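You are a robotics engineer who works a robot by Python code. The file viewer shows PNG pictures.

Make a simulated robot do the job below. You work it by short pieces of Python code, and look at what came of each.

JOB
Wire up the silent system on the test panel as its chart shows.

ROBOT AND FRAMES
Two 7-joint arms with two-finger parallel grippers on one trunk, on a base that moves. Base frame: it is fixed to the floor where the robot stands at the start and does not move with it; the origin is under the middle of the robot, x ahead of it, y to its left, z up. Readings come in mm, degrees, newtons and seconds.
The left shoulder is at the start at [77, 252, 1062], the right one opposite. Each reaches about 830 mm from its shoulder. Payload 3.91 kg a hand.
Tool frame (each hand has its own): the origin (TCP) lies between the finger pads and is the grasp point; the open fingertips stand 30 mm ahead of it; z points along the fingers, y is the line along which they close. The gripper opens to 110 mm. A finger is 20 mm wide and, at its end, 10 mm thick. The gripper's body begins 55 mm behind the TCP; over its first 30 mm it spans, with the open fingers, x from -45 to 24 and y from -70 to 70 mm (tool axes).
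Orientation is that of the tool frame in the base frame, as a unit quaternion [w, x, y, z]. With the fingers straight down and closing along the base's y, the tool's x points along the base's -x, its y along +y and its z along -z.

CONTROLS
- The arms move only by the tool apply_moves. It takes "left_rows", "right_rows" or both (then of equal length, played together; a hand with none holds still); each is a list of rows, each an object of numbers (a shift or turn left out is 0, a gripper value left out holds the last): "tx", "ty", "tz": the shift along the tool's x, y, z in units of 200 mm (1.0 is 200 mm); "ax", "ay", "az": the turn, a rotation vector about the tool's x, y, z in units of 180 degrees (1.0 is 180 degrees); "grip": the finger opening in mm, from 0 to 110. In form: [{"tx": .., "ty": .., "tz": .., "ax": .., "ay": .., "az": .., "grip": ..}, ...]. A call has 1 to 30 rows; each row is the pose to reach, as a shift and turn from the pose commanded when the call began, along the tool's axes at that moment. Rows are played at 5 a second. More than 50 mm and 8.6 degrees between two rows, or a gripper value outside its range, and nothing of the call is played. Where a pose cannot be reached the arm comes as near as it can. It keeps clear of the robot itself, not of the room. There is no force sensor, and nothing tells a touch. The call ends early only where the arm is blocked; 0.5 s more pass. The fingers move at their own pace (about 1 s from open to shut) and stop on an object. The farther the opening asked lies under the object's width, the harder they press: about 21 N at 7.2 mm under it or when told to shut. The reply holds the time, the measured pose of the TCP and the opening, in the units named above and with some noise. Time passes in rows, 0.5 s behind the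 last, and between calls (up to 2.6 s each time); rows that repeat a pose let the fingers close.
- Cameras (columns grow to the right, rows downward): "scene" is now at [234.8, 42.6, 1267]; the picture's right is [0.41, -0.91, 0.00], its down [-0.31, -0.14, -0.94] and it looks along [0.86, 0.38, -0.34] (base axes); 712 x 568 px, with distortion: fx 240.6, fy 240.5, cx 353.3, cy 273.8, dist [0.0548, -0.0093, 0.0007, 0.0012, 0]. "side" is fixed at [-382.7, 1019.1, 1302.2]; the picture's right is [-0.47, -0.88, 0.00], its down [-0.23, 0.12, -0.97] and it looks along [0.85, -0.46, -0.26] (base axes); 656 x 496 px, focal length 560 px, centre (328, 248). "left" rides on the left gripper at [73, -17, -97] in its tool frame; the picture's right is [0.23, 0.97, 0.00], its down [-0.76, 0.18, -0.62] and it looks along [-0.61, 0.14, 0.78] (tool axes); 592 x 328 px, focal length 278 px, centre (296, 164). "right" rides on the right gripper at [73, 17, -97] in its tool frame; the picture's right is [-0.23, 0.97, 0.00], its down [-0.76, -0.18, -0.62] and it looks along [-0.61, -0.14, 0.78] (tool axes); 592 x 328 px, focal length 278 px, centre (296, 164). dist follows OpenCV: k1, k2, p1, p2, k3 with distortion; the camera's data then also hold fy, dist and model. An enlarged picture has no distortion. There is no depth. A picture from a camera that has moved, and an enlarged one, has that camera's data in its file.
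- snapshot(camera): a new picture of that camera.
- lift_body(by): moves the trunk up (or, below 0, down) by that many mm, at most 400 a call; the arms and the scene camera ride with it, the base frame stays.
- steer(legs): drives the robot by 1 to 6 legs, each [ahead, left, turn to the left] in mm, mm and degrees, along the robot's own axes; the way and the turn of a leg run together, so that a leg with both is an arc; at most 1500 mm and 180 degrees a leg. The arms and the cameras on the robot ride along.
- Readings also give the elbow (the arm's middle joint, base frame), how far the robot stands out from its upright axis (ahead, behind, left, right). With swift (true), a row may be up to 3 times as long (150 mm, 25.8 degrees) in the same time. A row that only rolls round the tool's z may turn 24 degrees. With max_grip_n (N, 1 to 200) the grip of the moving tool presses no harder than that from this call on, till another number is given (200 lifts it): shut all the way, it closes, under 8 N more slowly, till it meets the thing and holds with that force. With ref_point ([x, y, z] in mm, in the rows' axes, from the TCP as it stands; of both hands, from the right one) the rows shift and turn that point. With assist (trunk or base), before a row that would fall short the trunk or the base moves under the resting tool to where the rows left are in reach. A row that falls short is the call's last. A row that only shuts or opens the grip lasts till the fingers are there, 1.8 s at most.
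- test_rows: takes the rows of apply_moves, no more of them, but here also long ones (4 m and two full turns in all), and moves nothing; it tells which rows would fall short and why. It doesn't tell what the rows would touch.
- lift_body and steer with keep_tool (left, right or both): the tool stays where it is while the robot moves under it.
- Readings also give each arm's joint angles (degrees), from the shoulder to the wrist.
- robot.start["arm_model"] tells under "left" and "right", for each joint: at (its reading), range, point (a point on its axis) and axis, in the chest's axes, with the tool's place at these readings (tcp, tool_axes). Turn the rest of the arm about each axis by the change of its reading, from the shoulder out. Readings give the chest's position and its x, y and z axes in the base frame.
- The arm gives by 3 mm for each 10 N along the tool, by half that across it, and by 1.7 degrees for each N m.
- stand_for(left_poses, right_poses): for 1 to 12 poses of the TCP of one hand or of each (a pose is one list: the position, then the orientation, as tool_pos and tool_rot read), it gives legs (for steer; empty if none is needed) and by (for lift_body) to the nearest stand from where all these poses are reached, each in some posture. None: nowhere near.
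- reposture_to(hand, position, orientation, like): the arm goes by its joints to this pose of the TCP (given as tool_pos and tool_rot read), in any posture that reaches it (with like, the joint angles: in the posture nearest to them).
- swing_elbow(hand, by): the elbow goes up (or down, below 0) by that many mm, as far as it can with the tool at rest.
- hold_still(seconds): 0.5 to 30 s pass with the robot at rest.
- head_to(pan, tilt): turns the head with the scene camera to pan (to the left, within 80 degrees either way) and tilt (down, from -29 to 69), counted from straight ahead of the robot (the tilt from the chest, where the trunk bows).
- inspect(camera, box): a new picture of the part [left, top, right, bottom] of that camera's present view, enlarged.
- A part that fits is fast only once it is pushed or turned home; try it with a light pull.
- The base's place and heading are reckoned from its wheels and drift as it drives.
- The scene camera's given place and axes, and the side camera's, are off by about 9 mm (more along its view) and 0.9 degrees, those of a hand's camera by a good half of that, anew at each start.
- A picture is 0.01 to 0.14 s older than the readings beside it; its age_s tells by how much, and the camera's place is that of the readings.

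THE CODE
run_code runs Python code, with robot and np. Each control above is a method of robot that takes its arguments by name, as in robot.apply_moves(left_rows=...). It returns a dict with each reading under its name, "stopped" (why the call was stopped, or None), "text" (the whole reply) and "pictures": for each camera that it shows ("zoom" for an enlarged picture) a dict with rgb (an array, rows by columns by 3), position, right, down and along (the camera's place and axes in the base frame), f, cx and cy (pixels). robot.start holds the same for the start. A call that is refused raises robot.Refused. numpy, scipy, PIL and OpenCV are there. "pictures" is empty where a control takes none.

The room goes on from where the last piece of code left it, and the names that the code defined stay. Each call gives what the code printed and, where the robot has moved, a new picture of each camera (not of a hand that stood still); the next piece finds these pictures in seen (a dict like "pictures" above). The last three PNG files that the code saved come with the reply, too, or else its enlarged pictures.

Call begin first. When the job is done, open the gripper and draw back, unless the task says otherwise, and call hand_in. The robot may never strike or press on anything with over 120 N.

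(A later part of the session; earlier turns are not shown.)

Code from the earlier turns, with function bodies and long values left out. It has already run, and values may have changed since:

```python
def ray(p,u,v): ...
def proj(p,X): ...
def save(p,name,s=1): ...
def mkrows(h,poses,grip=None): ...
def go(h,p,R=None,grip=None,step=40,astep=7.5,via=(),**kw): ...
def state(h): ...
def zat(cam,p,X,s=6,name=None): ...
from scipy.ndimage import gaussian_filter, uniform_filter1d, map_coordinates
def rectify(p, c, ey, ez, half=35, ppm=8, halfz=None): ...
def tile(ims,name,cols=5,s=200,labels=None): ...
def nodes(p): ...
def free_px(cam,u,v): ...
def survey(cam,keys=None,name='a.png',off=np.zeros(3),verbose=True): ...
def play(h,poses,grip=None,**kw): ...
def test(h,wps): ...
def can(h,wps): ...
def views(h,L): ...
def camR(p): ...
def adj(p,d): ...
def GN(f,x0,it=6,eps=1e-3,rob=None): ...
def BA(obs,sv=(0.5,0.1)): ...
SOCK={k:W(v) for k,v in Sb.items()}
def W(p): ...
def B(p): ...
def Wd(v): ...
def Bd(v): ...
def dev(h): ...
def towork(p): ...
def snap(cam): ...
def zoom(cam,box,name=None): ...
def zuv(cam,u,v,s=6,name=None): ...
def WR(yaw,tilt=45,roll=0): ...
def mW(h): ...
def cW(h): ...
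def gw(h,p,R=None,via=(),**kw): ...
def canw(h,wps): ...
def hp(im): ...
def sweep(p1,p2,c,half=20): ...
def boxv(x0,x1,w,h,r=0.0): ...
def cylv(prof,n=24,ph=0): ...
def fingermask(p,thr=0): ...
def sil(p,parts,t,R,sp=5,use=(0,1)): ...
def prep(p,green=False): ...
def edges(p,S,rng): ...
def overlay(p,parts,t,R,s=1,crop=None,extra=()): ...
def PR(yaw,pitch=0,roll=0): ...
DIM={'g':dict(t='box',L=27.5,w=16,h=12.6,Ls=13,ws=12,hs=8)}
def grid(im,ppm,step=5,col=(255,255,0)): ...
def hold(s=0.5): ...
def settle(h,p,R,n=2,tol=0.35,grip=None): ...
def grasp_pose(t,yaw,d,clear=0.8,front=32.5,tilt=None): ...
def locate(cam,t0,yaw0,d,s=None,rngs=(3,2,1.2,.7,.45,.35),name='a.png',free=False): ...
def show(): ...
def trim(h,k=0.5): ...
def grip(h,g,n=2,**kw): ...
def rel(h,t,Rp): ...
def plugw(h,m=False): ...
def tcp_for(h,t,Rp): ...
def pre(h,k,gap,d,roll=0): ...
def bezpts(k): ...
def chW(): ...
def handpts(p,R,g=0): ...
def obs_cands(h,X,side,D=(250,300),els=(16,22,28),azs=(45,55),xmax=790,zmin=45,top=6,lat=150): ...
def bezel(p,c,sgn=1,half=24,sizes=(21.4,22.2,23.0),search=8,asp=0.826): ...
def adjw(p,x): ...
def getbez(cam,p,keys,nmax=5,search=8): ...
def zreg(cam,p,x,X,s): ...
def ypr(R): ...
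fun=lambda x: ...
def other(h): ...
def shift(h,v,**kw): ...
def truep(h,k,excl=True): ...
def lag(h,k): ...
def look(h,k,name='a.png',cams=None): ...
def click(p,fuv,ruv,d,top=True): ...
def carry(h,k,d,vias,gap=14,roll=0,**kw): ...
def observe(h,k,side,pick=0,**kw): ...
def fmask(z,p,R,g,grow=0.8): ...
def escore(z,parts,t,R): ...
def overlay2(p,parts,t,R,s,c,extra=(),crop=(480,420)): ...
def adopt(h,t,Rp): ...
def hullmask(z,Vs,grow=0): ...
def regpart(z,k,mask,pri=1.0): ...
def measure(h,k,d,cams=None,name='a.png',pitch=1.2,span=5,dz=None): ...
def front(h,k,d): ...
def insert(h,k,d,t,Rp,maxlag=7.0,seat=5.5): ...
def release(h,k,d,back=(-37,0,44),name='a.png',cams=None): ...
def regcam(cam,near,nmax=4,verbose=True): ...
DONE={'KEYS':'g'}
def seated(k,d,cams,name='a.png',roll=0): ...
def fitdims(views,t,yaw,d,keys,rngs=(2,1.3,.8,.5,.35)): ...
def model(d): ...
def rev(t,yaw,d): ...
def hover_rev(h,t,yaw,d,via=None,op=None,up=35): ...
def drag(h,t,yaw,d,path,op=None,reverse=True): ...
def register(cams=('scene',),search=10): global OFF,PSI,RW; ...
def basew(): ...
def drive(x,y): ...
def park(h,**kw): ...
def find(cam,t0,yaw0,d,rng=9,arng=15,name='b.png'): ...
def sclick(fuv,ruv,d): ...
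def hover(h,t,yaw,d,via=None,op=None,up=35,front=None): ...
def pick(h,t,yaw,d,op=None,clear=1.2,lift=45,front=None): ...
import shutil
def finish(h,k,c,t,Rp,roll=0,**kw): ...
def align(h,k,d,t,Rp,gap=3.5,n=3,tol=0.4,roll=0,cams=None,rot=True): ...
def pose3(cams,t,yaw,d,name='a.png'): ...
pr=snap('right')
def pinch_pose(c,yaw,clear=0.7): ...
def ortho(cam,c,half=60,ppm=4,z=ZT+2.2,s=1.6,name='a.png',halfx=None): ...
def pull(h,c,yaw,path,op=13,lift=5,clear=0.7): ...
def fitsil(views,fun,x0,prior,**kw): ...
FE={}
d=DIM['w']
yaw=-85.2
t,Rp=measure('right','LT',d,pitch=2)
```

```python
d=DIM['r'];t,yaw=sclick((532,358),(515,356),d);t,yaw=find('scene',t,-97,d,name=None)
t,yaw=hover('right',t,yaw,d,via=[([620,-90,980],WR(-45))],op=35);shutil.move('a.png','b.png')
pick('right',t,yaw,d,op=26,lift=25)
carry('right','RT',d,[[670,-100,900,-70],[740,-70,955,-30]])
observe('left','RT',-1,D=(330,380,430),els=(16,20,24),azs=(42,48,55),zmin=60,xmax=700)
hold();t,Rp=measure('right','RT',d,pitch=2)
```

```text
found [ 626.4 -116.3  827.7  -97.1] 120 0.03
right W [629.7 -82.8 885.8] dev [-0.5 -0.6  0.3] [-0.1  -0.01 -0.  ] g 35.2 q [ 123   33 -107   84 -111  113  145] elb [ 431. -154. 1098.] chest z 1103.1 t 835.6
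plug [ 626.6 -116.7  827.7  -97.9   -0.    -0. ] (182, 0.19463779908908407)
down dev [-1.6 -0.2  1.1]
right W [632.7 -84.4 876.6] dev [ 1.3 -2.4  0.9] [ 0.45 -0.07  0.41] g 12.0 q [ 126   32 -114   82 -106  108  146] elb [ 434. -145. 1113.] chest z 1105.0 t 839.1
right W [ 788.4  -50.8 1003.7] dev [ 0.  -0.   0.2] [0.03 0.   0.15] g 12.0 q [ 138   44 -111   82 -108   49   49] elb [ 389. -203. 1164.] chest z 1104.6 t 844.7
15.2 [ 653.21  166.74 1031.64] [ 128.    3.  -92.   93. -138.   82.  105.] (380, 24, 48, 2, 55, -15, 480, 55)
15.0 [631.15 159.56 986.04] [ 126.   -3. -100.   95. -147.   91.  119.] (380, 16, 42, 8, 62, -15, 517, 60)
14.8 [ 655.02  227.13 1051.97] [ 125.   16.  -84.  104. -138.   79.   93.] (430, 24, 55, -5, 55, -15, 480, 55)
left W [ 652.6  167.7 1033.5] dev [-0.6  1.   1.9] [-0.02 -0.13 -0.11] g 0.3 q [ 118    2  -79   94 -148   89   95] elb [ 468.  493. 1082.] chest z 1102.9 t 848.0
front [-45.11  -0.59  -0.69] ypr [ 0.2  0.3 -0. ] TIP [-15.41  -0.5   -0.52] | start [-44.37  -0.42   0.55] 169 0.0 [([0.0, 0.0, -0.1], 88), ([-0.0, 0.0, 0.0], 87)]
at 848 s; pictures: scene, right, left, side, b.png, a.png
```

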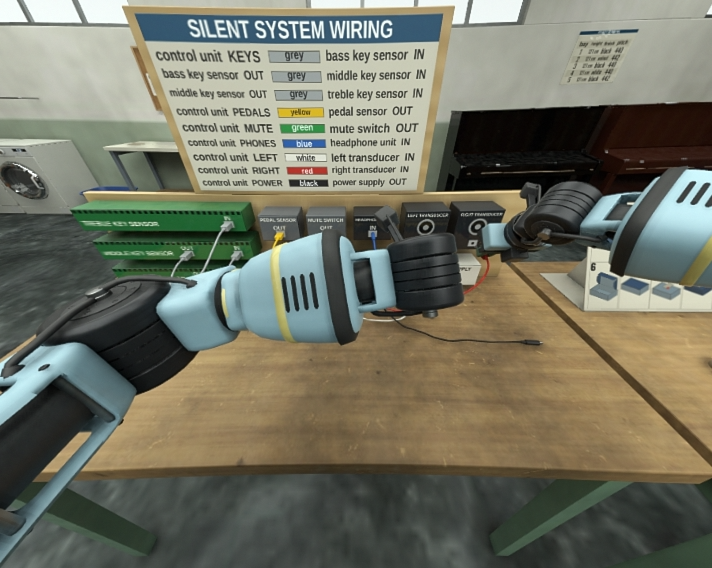

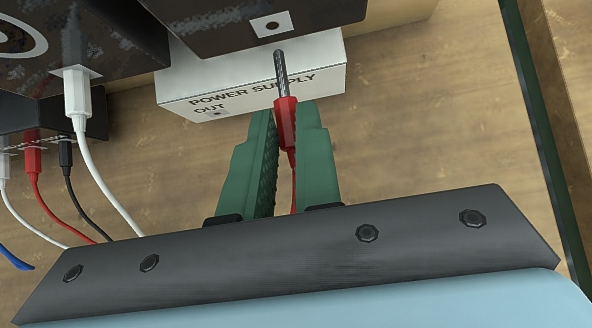

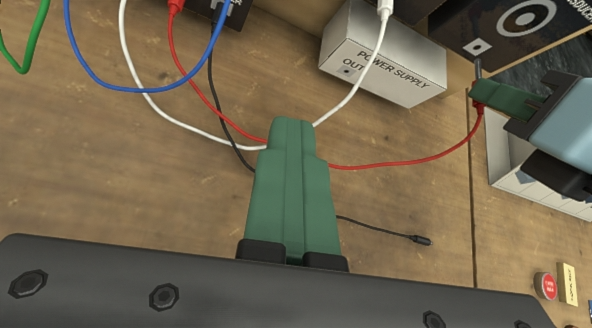

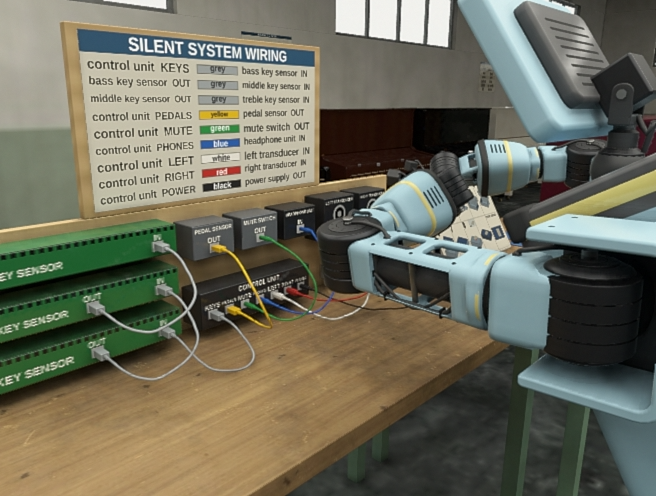

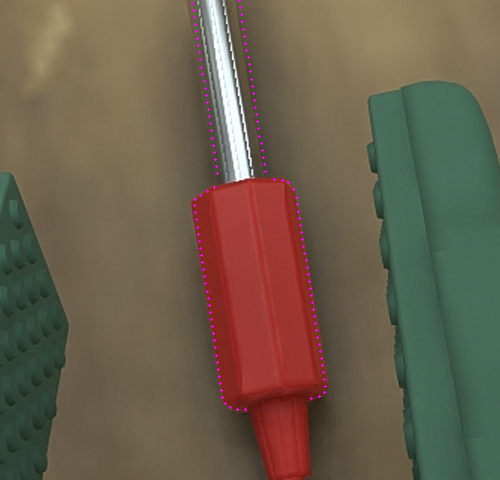

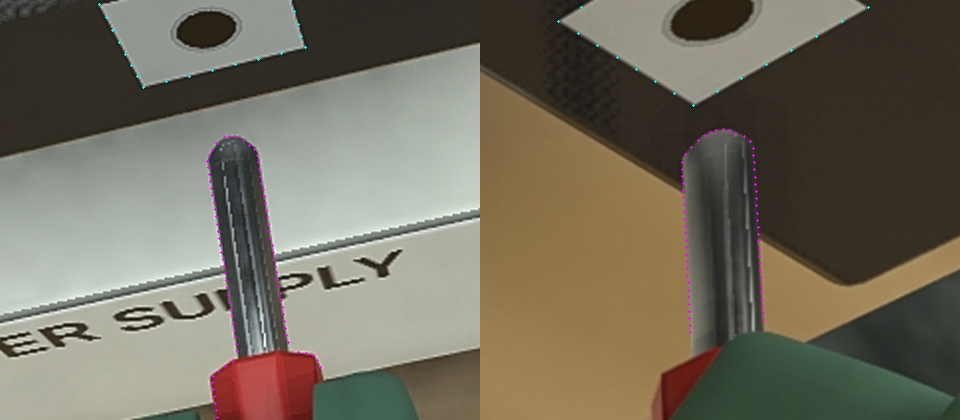

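```python
ok=finish('right','RT','r',t,Rp)
print(ok)
if ok:
    park('left');shift('right',[-100,0,0]);park('right')
print(state('left'),state('right'))
```

```text
front [-33.04   0.07   0.15] ypr [-0.3 -0.1 -0. ] TIP [-3.34 -0.1   0.08] | start [-33.17   0.06   0.2 ] 186 0.01 [([-0.0, -0.0, -0.0], 77), ([-0.0, 0.1, -0.1], 76)]
enter: front [-28.   -0.1  -0.5] depth 1.7 lag [-0.6 -0.4 -0.4]
  front [-23.5   0.1  -0.1] lag [-0.1 -0.1  0.1] dev [-0.2  0.4  0.5] g 12.0
  front [-19.9   0.3   0.1] lag [-0.4  0.   0.3] dev [-1.6 -0.   1.6] g 12.0
  front [-16.6   0.3  -0. ] lag [-1.1 -0.1  0.3] dev [-0.6  0.8  1. ] g 12.0
  front [-12.4   0.2  -0. ] lag [-1.  -0.1  0.1] dev [-1.4 -0.8 -0.4] g 12.0
  front [-10.5   0.2   0.1] lag [-3.  -0.1  0.4] dev [-3.5  0.4  0.8] g 12.0
  front [-6.6  0.1  0.1] lag [-3.1 -0.4  0.4] dev [-2.8 -0.3  1.3] g 12.0
  front [-4.5  0.1  0.2] lag [-4.  -0.4  0.6] dev [-3.3  0.2  0.9] g 12.0
  front [-1.2  0.   0.2] lag [-3.7 -0.4  0.6] dev [-3.3  0.3 -0.5] g 12.0
  front [0.5 0.1 3.7] lag [-3.7 -0.4  4. ] dev [-3.9  0.3  2.4] g 12.0
  front [0.5 0.1 3.7] lag [-5.1 -0.3  4.1] dev [-5.2  0.4  2.5] g 12.0
  front [0.4 0.  0.1] lag [-6.7 -0.3  0.7] dev [-6.7  0.3  2.6] g 12.0
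pull: moved 0.01 with lag 1.0
RT seated: front [0.15 0.21 0.21] [ 0.1 -0.1  1.2] 244 0.01
True
left W [ 588.2  605.8 1031. ] dev [0.9 0.6 1. ] [-0.39 -0.14  0.11] g 0.3 q [ 114   75  -69  127 -117   74   53] elb [ 245.  823. 1092.] chest z 1103.2 t 870.9
right W [ 588.   -85.1 1030.1] dev [ 0.6 -0.2  0.1] [0.07 0.16 0.03] g 21.2 q [ 150   75 -108  128 -115   67   59] elb [ 243. -309. 1141.] chest z 1103.2 t 870.9
None None
at 871 s; pictures: scene, right, left, side, b.png, a.png
```

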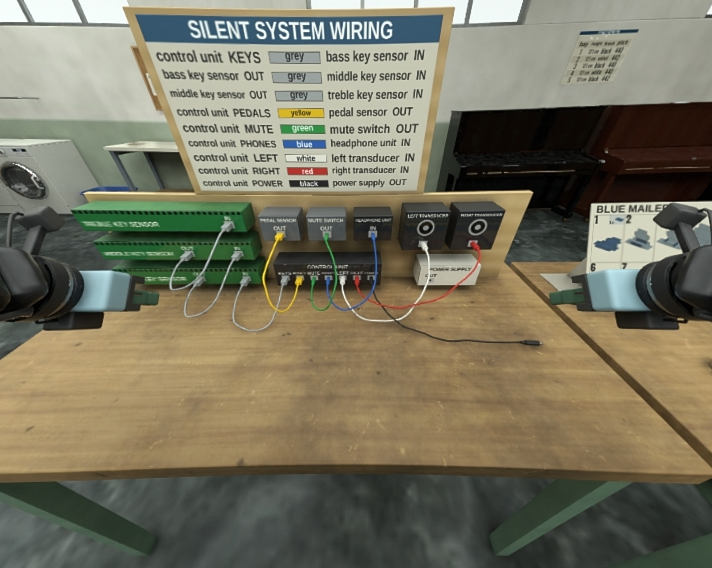

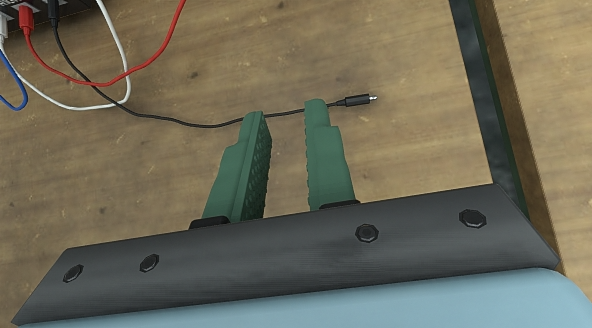

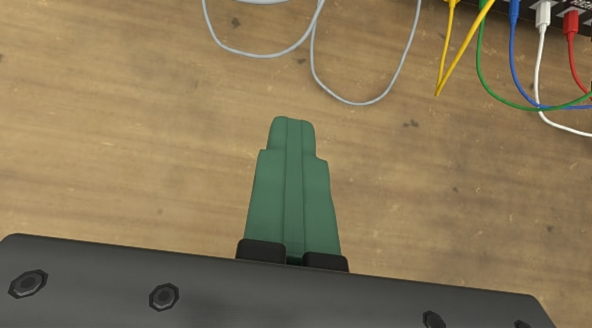

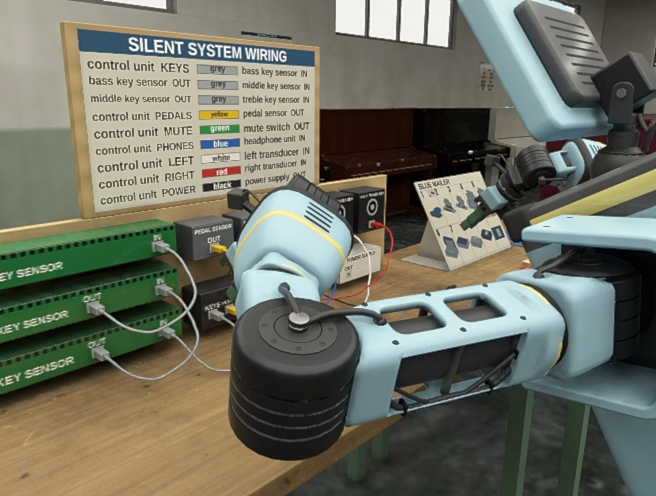

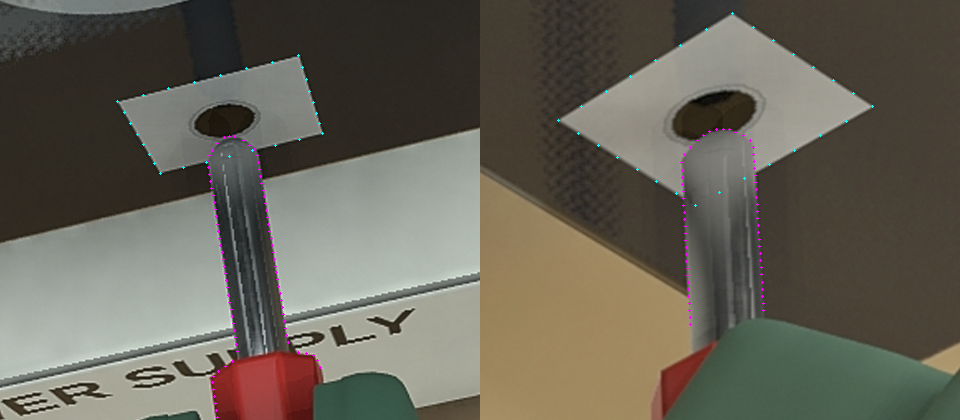

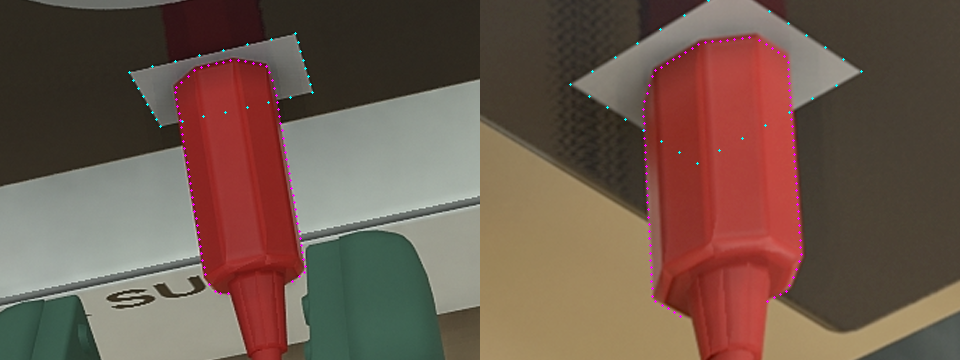

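```python
print(DIM['k'],SOCK['PSU'],DONE)
from PIL import Image
r=robot.inspect(camera='scene',box=[320,190,560,370])
Image.fromarray(r['pictures']['zoom']['rgb']).save('a.png')
r=robot.inspect(camera='scene',box=[400,230,490,320])
Image.fromarray(r['pictures']['zoom']['rgb']).save('b.png')
```

```text
{'t': 'rnd', 'L': 27.7, 'w': 11, 'h': 11, 'Ls': 9.3, 'ws': 5.4, 'ch': 2.0} [866.99  39.37 861.12] {'KEYS': 'g', 'BIN': 'g', 'LEFT': 'w', 'POWER': 'k', 'BOUT': 'g', 'MIN': 'g', 'TIN': 'g', 'MOUT': 'g', 'RIGHT': 'r', 'PHONES': 'b', 'MUTE': 'gn', 'PEDALS': 'y', 'PED': 'y', 'MSW': 'gn', 'HP': 'b', 'LT': 'w', 'RT': 'r'}
at 871 s; pictures: a.png, b.png
```

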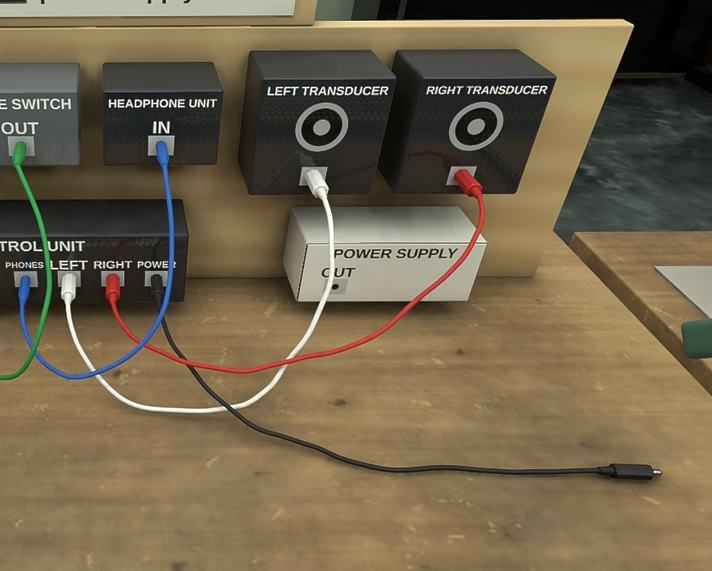

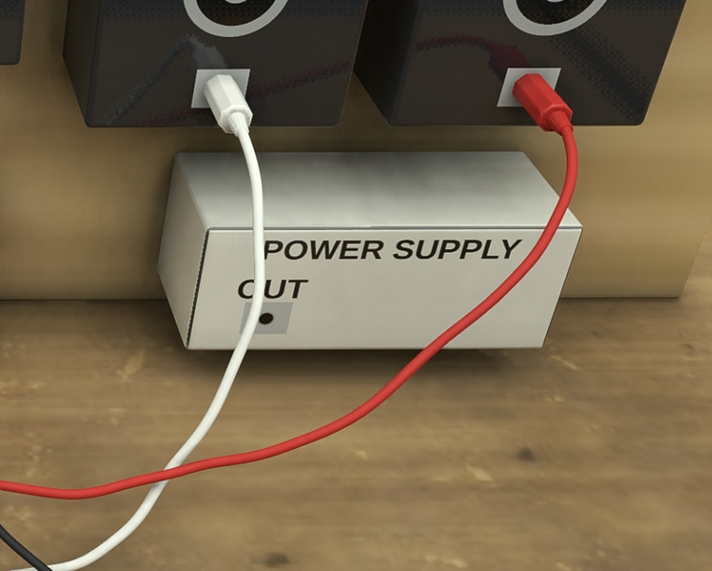

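```python
print(canw('right',[640,-60,1000],WR(10,55)))
gw('right',[640,-60,1000],WR(10,55))
hold()
pr=snap('right');ps=snap('scene')
print(type(pr), pr.keys() if hasattr(pr,'keys') else dir(pr))
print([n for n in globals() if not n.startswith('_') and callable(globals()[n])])
```

```text
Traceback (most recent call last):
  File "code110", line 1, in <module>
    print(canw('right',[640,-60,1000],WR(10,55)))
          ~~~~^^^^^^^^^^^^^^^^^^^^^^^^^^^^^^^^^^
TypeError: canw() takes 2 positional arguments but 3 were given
at 871 s; pictures: none, as the robot has not moved
```

```python
gw('right',[660,-60,1000],WR(25,62))
hold()
pr=snap('right');ps=snap('scene')
state('right')
print(pr.keys(), pr['position'], ps['position'])
print(proj(pr,np.array(SOCK['PSU'])), proj(ps,np.array(SOCK['PSU'])))
save(pr,'a.png',2)
```

```text
right W [ 660.4  -60.7 1000.1] dev [ 0.4 -0.7  0.1] [ 0.21  0.04 -0.35] g 21.2 q [ 137   74 -110  115 -120   27   37] elb [ 254. -308. 1119.] chest z 1103.3 t 872.9
dict_keys(['position', 'right', 'down', 'along', 'f', 'cx', 'cy', 'age_s', 'rgb']) [ 618.44 -103.17 1113.14] [ 287.33  263.03 1282.61]
[292.46  35.08] [429.93 280.21]
at 873 s; pictures: scene, right, side, a.png
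```

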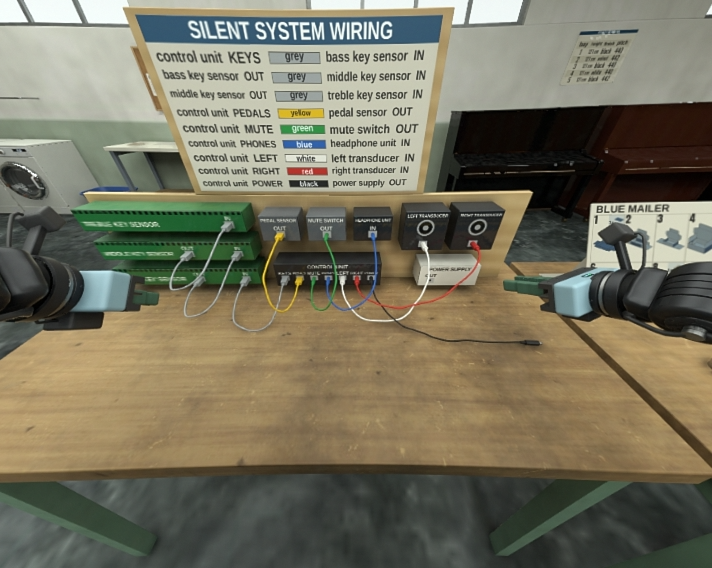

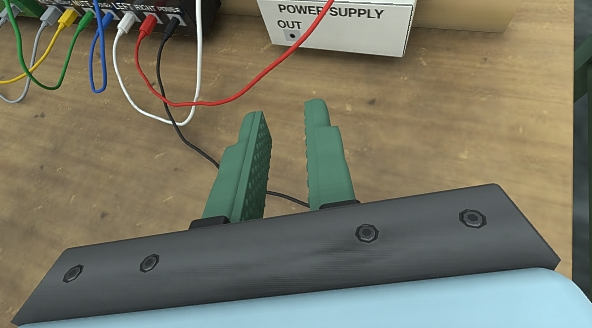

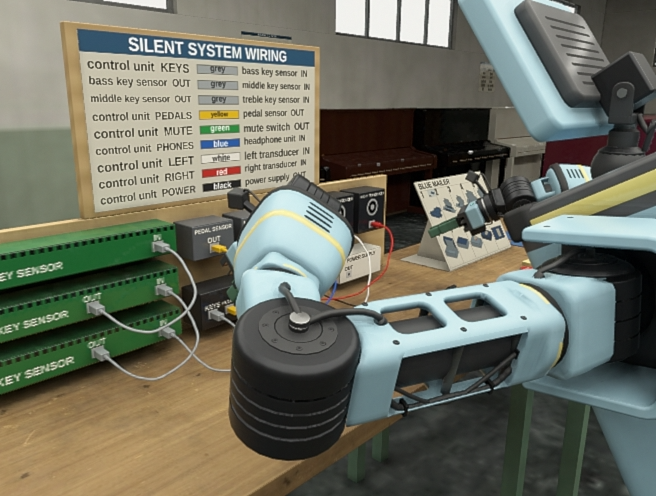

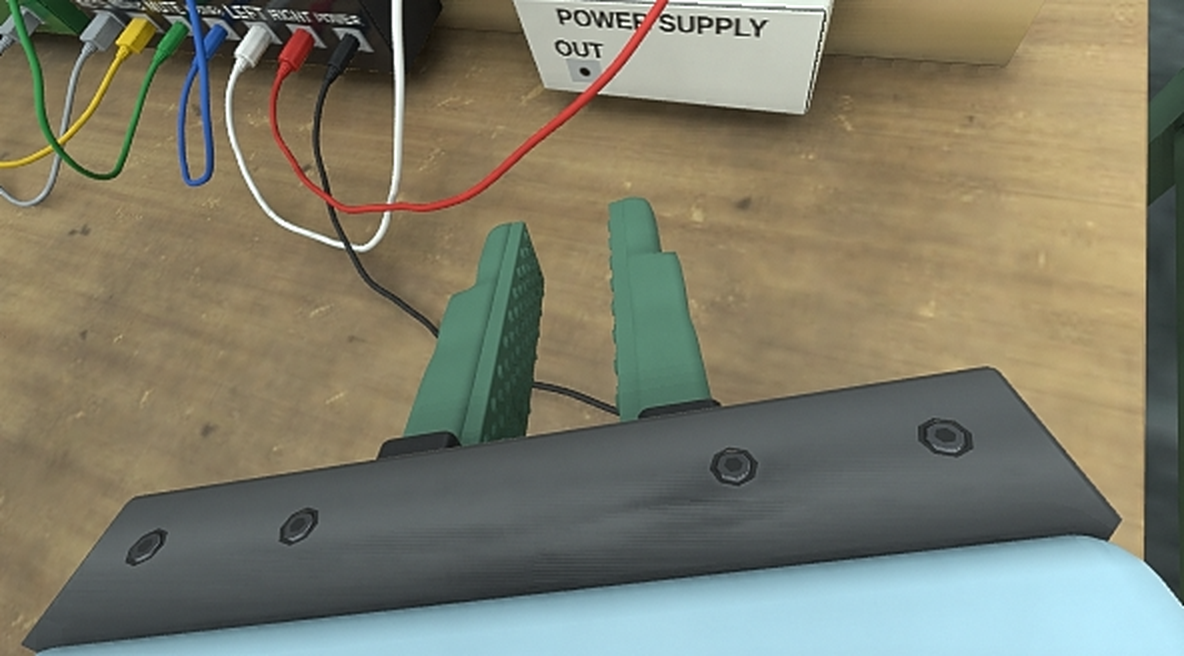

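```python
import cv2
zs=snap('scene')
zs=zuv('scene',420,280,s=4)
save(zs,'b.png')
def cmask(p,c):
    im=p['rgb'].astype(float);R_,G_,B_=im[...,0],im[...,1],im[...,2]
    if c=='r': return (R_>140)&(R_>2.0*G_)&(R_>2.0*B_)
    if c=='w': return (im.min(2)>190)
def poly(P,n=6):
    P=np.array(P,float);o=[]
    for a,b in zip(P[:-1],P[1:]):
        for s in np.arange(n)/n:o.append(a+(b-a)*s)
    return np.array(o+[P[-1]])
redR=np.array([(665,0),(620,65),(560,125),(510,163),(475,192),(430,207),(390,208),(350,209),(320,193),(290,160),(275,125),(277,90)])/2
whR=np.array([(398,0),(400,80),(398,150),(390,205),(378,240),(360,248),(330,240),(290,228),(255,190),(230,130),(232,85)])/2
from scipy.ndimage import distance_transform_edt as edt
for nm,P in(('r',redR),('w',whR)):
    m=cmask(zs,nm);Dm=edt(~m)-edt(m)
    for u,v in P:
        rr=ray(pr,u,v)
        o,dv=(rr if len(rr)==2 else (pr['position'],rr))
        ss=np.arange(100,400,0.5);X=o+ss[:,None]*dv/np.linalg.norm(dv)
        X=X[(X[:,2]>820)&(X[:,0]<840)]
        uv=np.array([proj(zs,x) for x in X])
        val=map_coordinates(Dm,[uv[:,1],uv[:,0]],order=1,cval=99)
        loc=[i for i in range(1,len(val)-1) if val[i]<=val[i-1] and val[i]<val[i+1] and val[i]<1.5]
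        print(nm,[X[i].round(0).tolist() for i in loc[:4]])
```

```text
r [[798.0, -40.0, 967.0]]
r [[782.0, -25.0, 952.0]]
r [[765.0, -1.0, 933.0], [768.0, 1.0, 930.0], [768.0, 2.0, 929.0], [770.0, 3.0, 927.0]]
r [[753.0, 25.0, 917.0], [757.0, 29.0, 912.0]]
r [[741.0, 43.0, 907.0], [742.0, 44.0, 905.0], [744.0, 46.0, 903.0], [745.0, 47.0, 901.0]]
r [[724.0, 56.0, 916.0], [724.0, 56.0, 915.0], [725.0, 57.0, 914.0], [726.0, 58.0, 913.0]]
r [[708.0, 55.0, 940.0], [709.0, 57.0, 937.0], [709.0, 58.0, 936.0], [710.0, 59.0, 934.0]]
r [[695.0, 56.0, 957.0], [697.0, 60.0, 953.0], [727.0, 122.0, 892.0], [728.0, 124.0, 890.0]]
r [[690.0, 53.0, 975.0], [746.0, 174.0, 867.0]]
r [[685.0, 39.0, 1002.0], [686.0, 41.0, 1000.0]]
r [[685.0, 30.0, 1017.0]]
r [[690.0, 25.0, 1025.0]]
w [[795.0, 80.0, 964.0]]
w [[711.0, 7.0, 1010.0], [713.0, 10.0, 1008.0], [726.0, 25.0, 994.0], [732.0, 33.0, 986.0]]
w [[755.0, 93.0, 911.0]]
w []
w [[730.0, 133.0, 850.0], [732.0, 137.0, 846.0], [733.0, 138.0, 844.0], [734.0, 140.0, 842.0]]
w [[721.0, 139.0, 854.0], [722.0, 141.0, 853.0], [722.0, 142.0, 851.0], [723.0, 143.0, 850.0]]
w [[710.0, 132.0, 884.0]]
w []
w [[699.0, 114.0, 949.0]]
w [[708.0, 105.0, 977.0]]
w [[683.0, 26.0, 1034.0], [685.0, 30.0, 1032.0], [689.0, 39.0, 1026.0], [692.0, 45.0, 1022.0]]
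at 873 s; pictures: b.png
```

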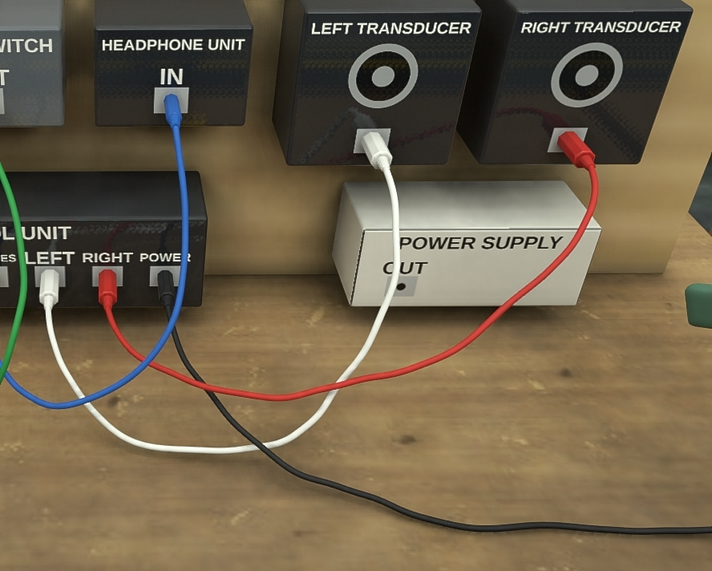

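```python
d=DIM['k']
gw('right',[600,-90,1000],WR(0))
t,yaw=sclick((540,343),(525,343),d)
print(t,yaw)
t,yaw=find('scene',t,yaw,d,name='b.png')
print(t,yaw)
```

```text
[ 668.54 -162.14  826.7 ] -88.9225284573441
found [ 668.3 -158.   826.7  -92.7] 63 0.13
[ 668.34 -158.05  826.7 ] -92.66573991761578
at 874 s; pictures: scene, right, side, b.png
```

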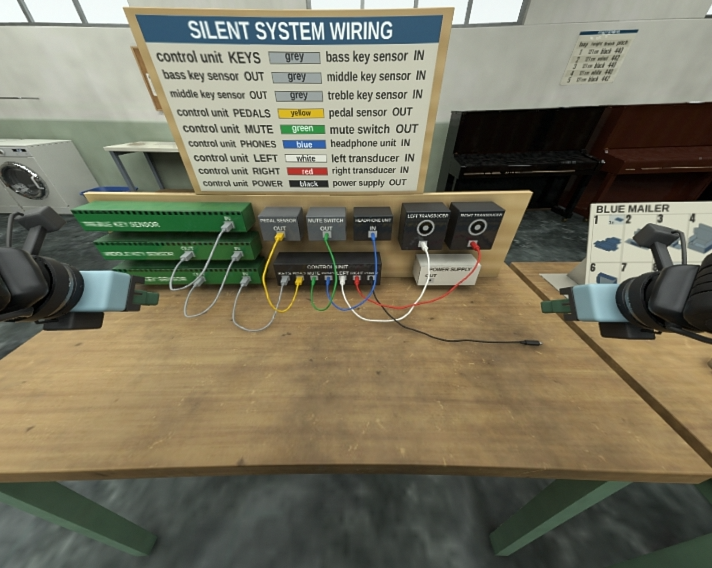

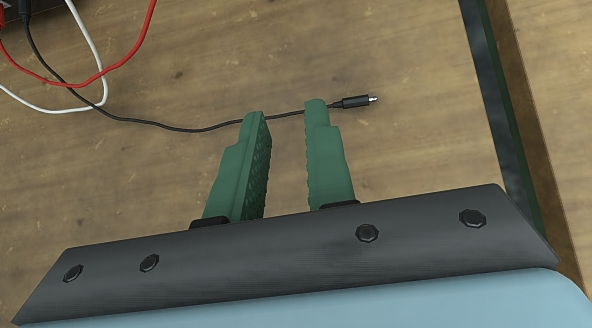

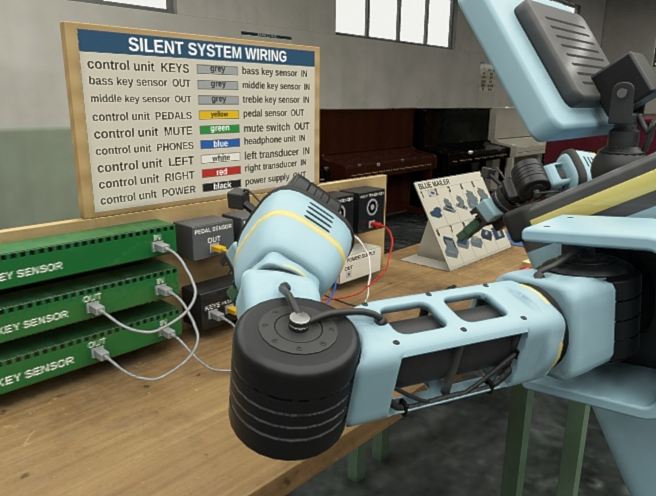

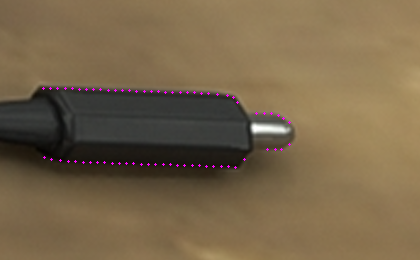

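```python
gp=grasp_pose(t,yaw,d)
print(gp[0])
print(canw('right',[([650,-100,980],WR(-45)),(gp[0]+np.array([0,0,35]),gp[1]),(gp[0],gp[1])]))
t,yaw=hover('right',t,yaw,d,via=[([650,-100,980],WR(-45))],op=23)
print(t,yaw);state('right')
```

```text
[ 669.85 -125.6   850.28]
True
right W [ 669.5 -124.   885.5] dev [-0.2 -0.4  0.1] [ 0.04  0.02 -0.02] g 22.8 q [ 126   33 -113   75 -113  104  134] elb [ 433. -153. 1109.] chest z 1103.4 t 878.3
plug [ 668.9 -156.9  826.7  -92.9   -0.     0. ] (113, 0.0603680148918105)
[ 668.92 -156.95  826.7 ] -92.86848620869272
right W [ 669.5 -124.   885.5] dev [-0.2 -0.4  0.1] [ 0.04  0.02 -0.02] g 22.8 q [ 126   33 -113   75 -113  104  134] elb [ 433. -153. 1109.] chest z 1103.4 t 878.3
at 878 s; pictures: scene, right, side, a.png
```

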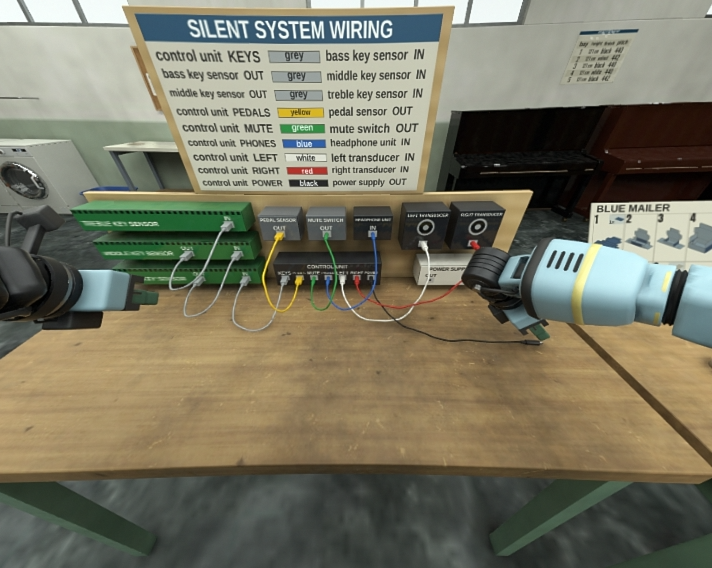

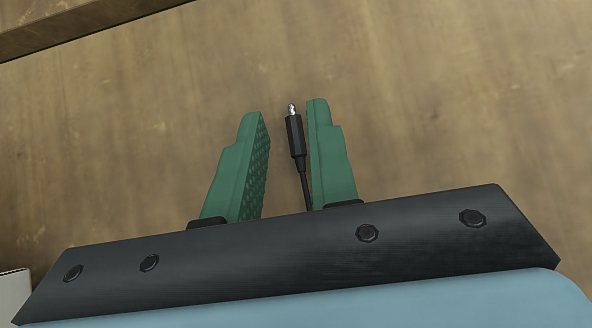

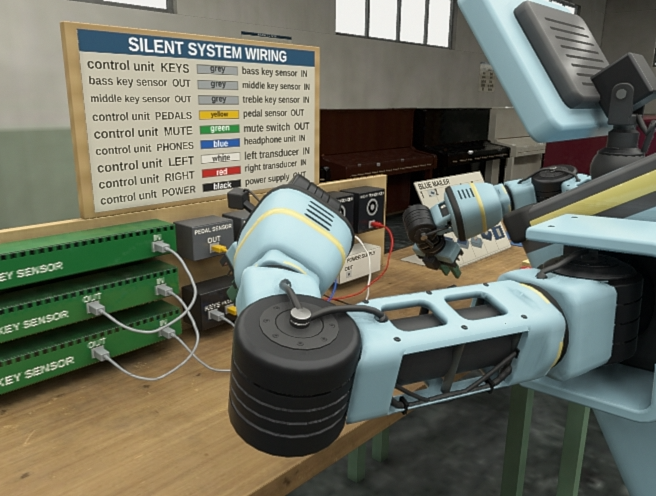

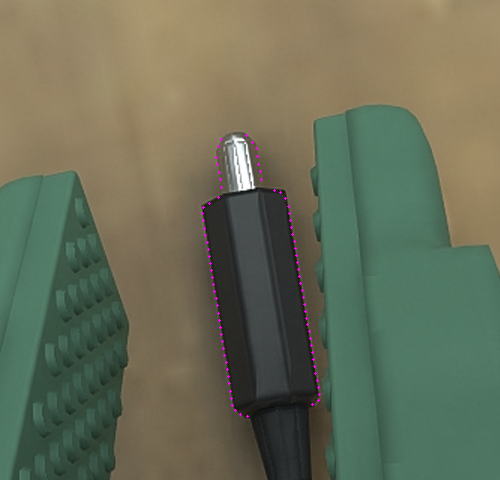

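```python
print(pick('right',t,yaw,d,op=23))
state('right')
print(plugw('right'))
```

```text
down dev [-1.2  1.   0. ]
right W [ 669.3 -122.6  895.3] dev [-1.4 -0.6 -0.4] [0.18 0.07 0.04] g 10.0 q [ 128   33 -115   76 -110  104  134] elb [ 433. -153. 1119.] chest z 1100.8 t 882.1
None
right W [ 669.3 -122.6  895.3] dev [-1.4 -0.6 -0.4] [0.18 0.07 0.04] g 10.0 q [ 128   33 -115   76 -110  104  134] elb [ 433. -153. 1119.] chest z 1100.8 t 882.1
(array([ 668.92, -156.95,  872.4 ]), array([[-0.05,  1.  ,  0.  ],
       [-1.  , -0.05, -0.  ],
       [ 0.  ,  0.  ,  1.  ]]))
at 882 s; pictures: scene, right, side
```

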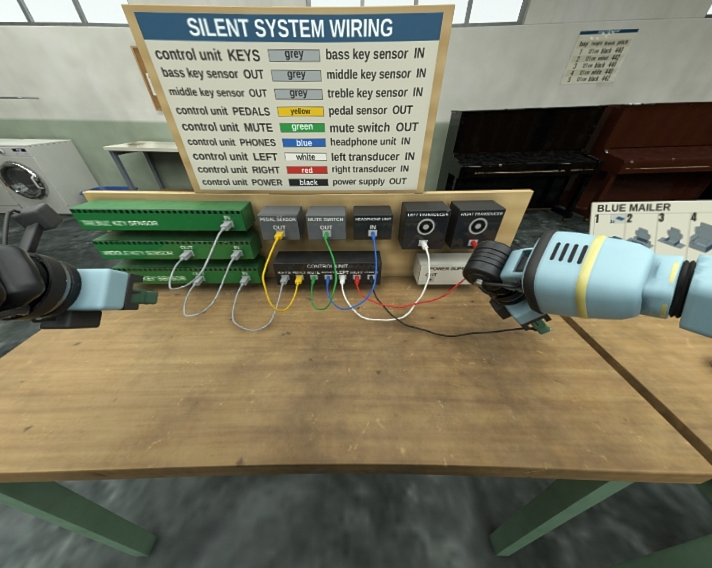

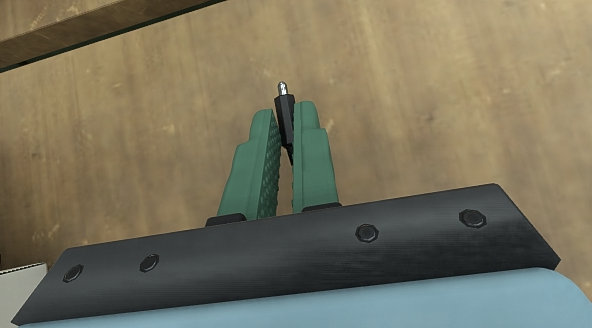

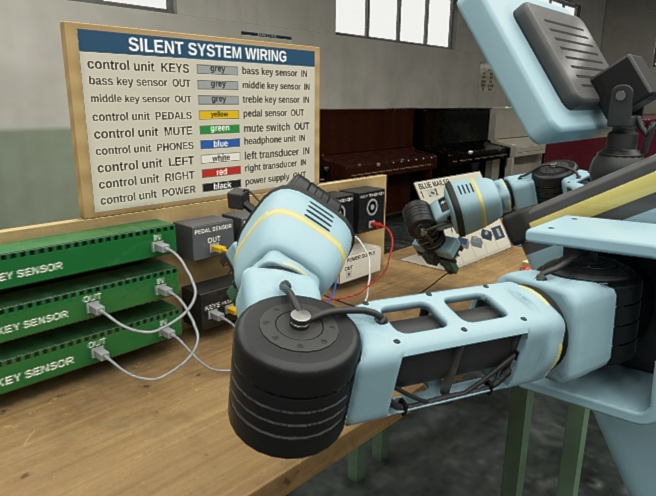

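```python
def pv(x,y,z,yw): return tcp_for('right',np.array([x,y,z],float),PR(yw))
L=[pv(690,-120,872,-60),pv(715,-50,868,-25),pv(740,15,861,0),pv(760,35,861,0)]
print([l[0].round() for l in L])
print(canw('right',L+[pv(867,39.4,861,0)]))
gw('right',L[-1][0],L[-1][1],via=L[:-1],step=25,astep=6)
hold();state('right')
save(zuv('scene',420,290,s=3),'b.png')
```

```text
[array([673., -90., 895.]), array([683., -35., 891.]), array([705.,  15., 884.]), array([725.,  35., 884.])]
True
right W [725.3  35.3 885.9] dev [0.2 0.3 1.6] [-0.16  0.09 -0.06] g 9.9 q [ 133   39 -120  100 -133   51   84] elb [ 410. -186. 1134.] chest z 1099.7 t 886.9
at 887 s; pictures: scene, right, side, b.png
```

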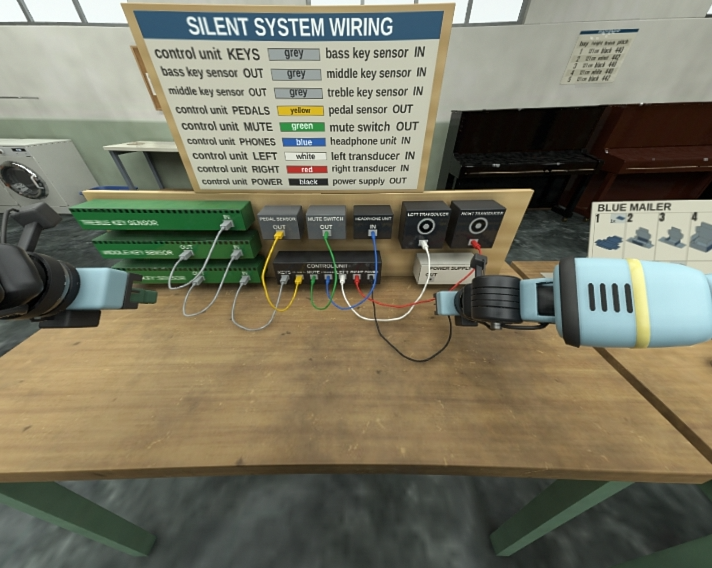

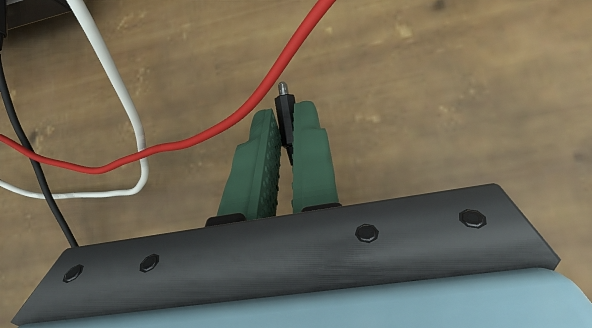

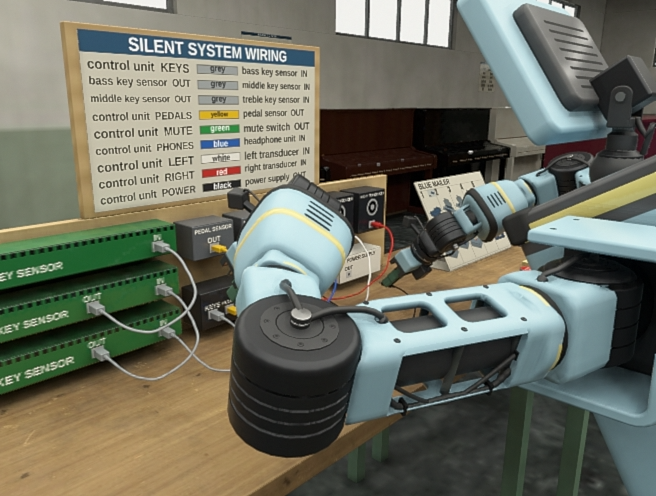

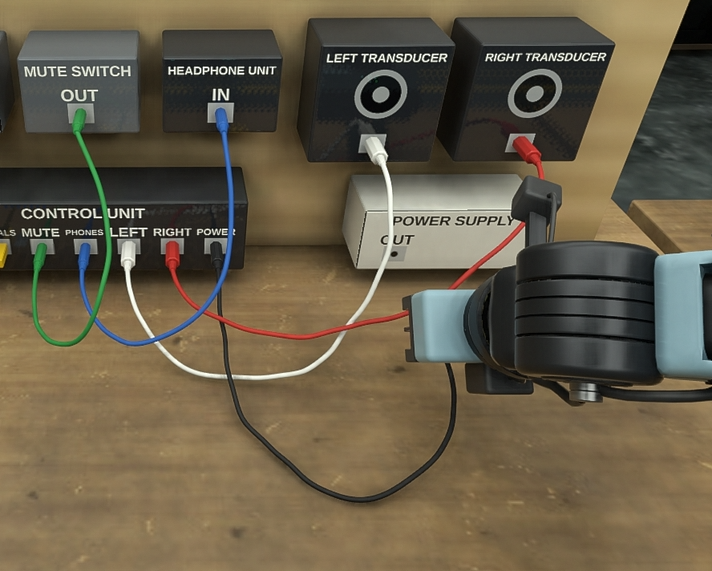

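```python
p_,R_=pv(815,39.4,861,0)
gw('right',p_,R_,step=12)
hold();state('right')
save(zuv('scene',420,280,s=3),'b.png')
```

```text
right W [780.2  39.5 884. ] dev [ 0.2  0.1 -0.3] [-0.06  0.03 -0.  ] g 9.9 q [ 131   32 -120   85 -126   45   76] elb [ 429. -151. 1130.] chest z 1100.0 t 888.9
at 889 s; pictures: scene, right, side, b.png
```

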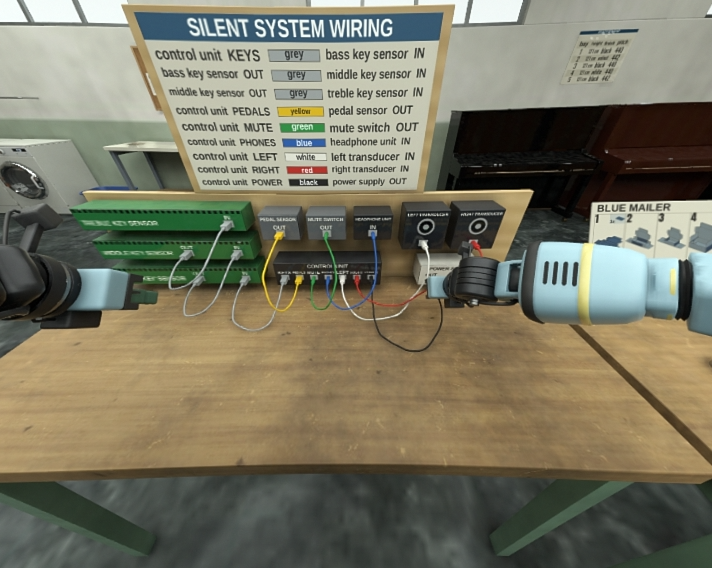

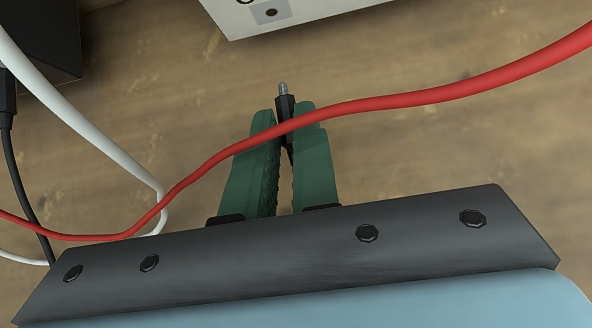

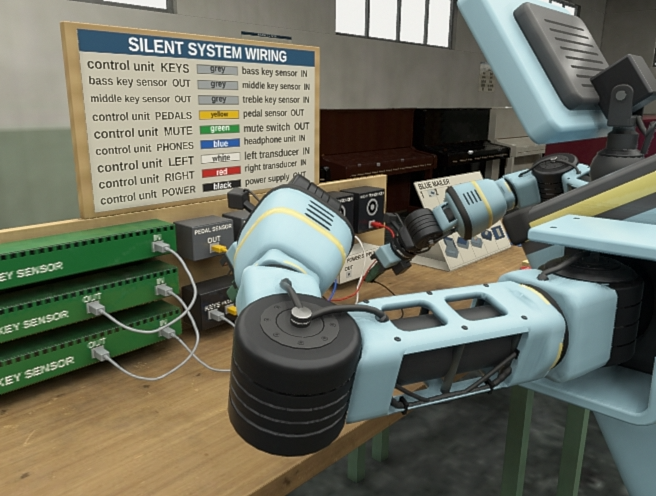

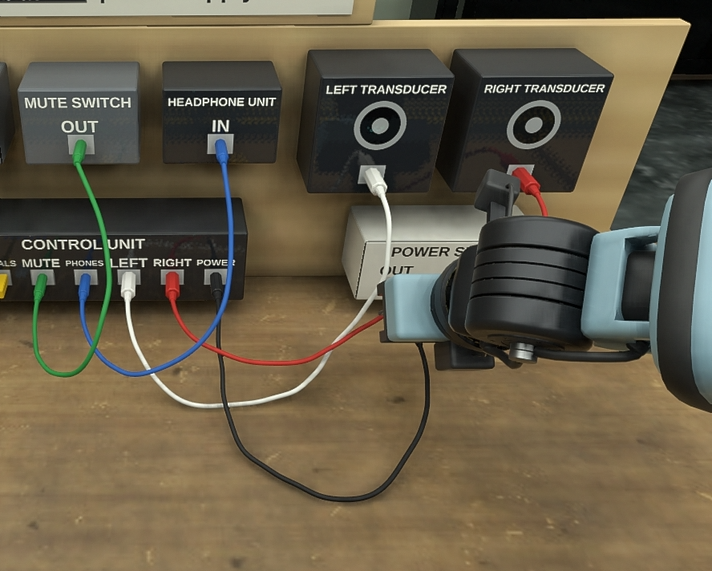

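```python
p_,R_=pv(843.5,39.4,861.1,0)
gw('right',p_,R_,step=8)
hold();state('right')
save(zuv('scene',420,280,s=3),'b.png')
for c in obs_cands('left',np.array(SOCK['PSU'])-np.array([10,0,0]),-1,D=(330,380,430),els=(20,24,28,32),azs=(42,48,55,62),zmin=60,xmax=700): 
    print([np.round(x,1) if not isinstance(x,np.ndarray) or x.ndim<2 else '' for x in c])
```

```text
right W [809.1  39.5 883.4] dev [ 0.6  0.1 -1. ] [-0.06  0.03 -0.  ] g 9.9 q [ 129   29 -119   76 -121   42   70] elb [ 441. -133. 1121.] chest z 1100.0 t 890.7
[np.float64(9.5), array([648.1, 245.9, 951.4]), '', array([ 126.2,    8.1, -101.2,  100. , -140.2,   90.6,  104.1]), array([380,  32,  42,   8,  55,   0, 520,  65])]
[np.float64(8.1), array([642.5, 298.1, 977.9]), '', array([ 124.2,   20.9,  -94.6,  111.1, -142.8,   89.1,   94.6]), array([430,  32,  48,   2,  55,   0, 520,  65])]
[np.float64(7.9), array([658.6, 265.8, 999.4]), '', array([ 102.5,   28. ,  -68.1,  110.5, -142.6,   63.2,   82.4]), array([430,  32,  55, -15,  55, -30, 342,  46])]
[np.float64(7.8), array([665.2, 290.4, 985.1]), '', array([ 107.8,   29.6,  -75. ,  110.5, -143.4,   68.1,   75.9]), array([430,  32,  55, -15,  55, -15, 406,  42])]
[np.float64(6.5), array([ 658.8,  261.4, 1003.2]), '', array([  95.6,   28.2,  -61.7,  110.9, -143.9,   56.5,   71.9]), array([430,  32,  55, -25,  62, -30, 309,  44])]
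[np.float64(5.7), array([616.6, 274.3, 977.9]), '', array([ 129.4,   13.5,  -99.5,  110.5, -137.4,   95.3,  106. ]), array([430,  32,  42,   8,  55,   0, 520,  65])]
at 891 s; pictures: scene, right, side, b.png
```

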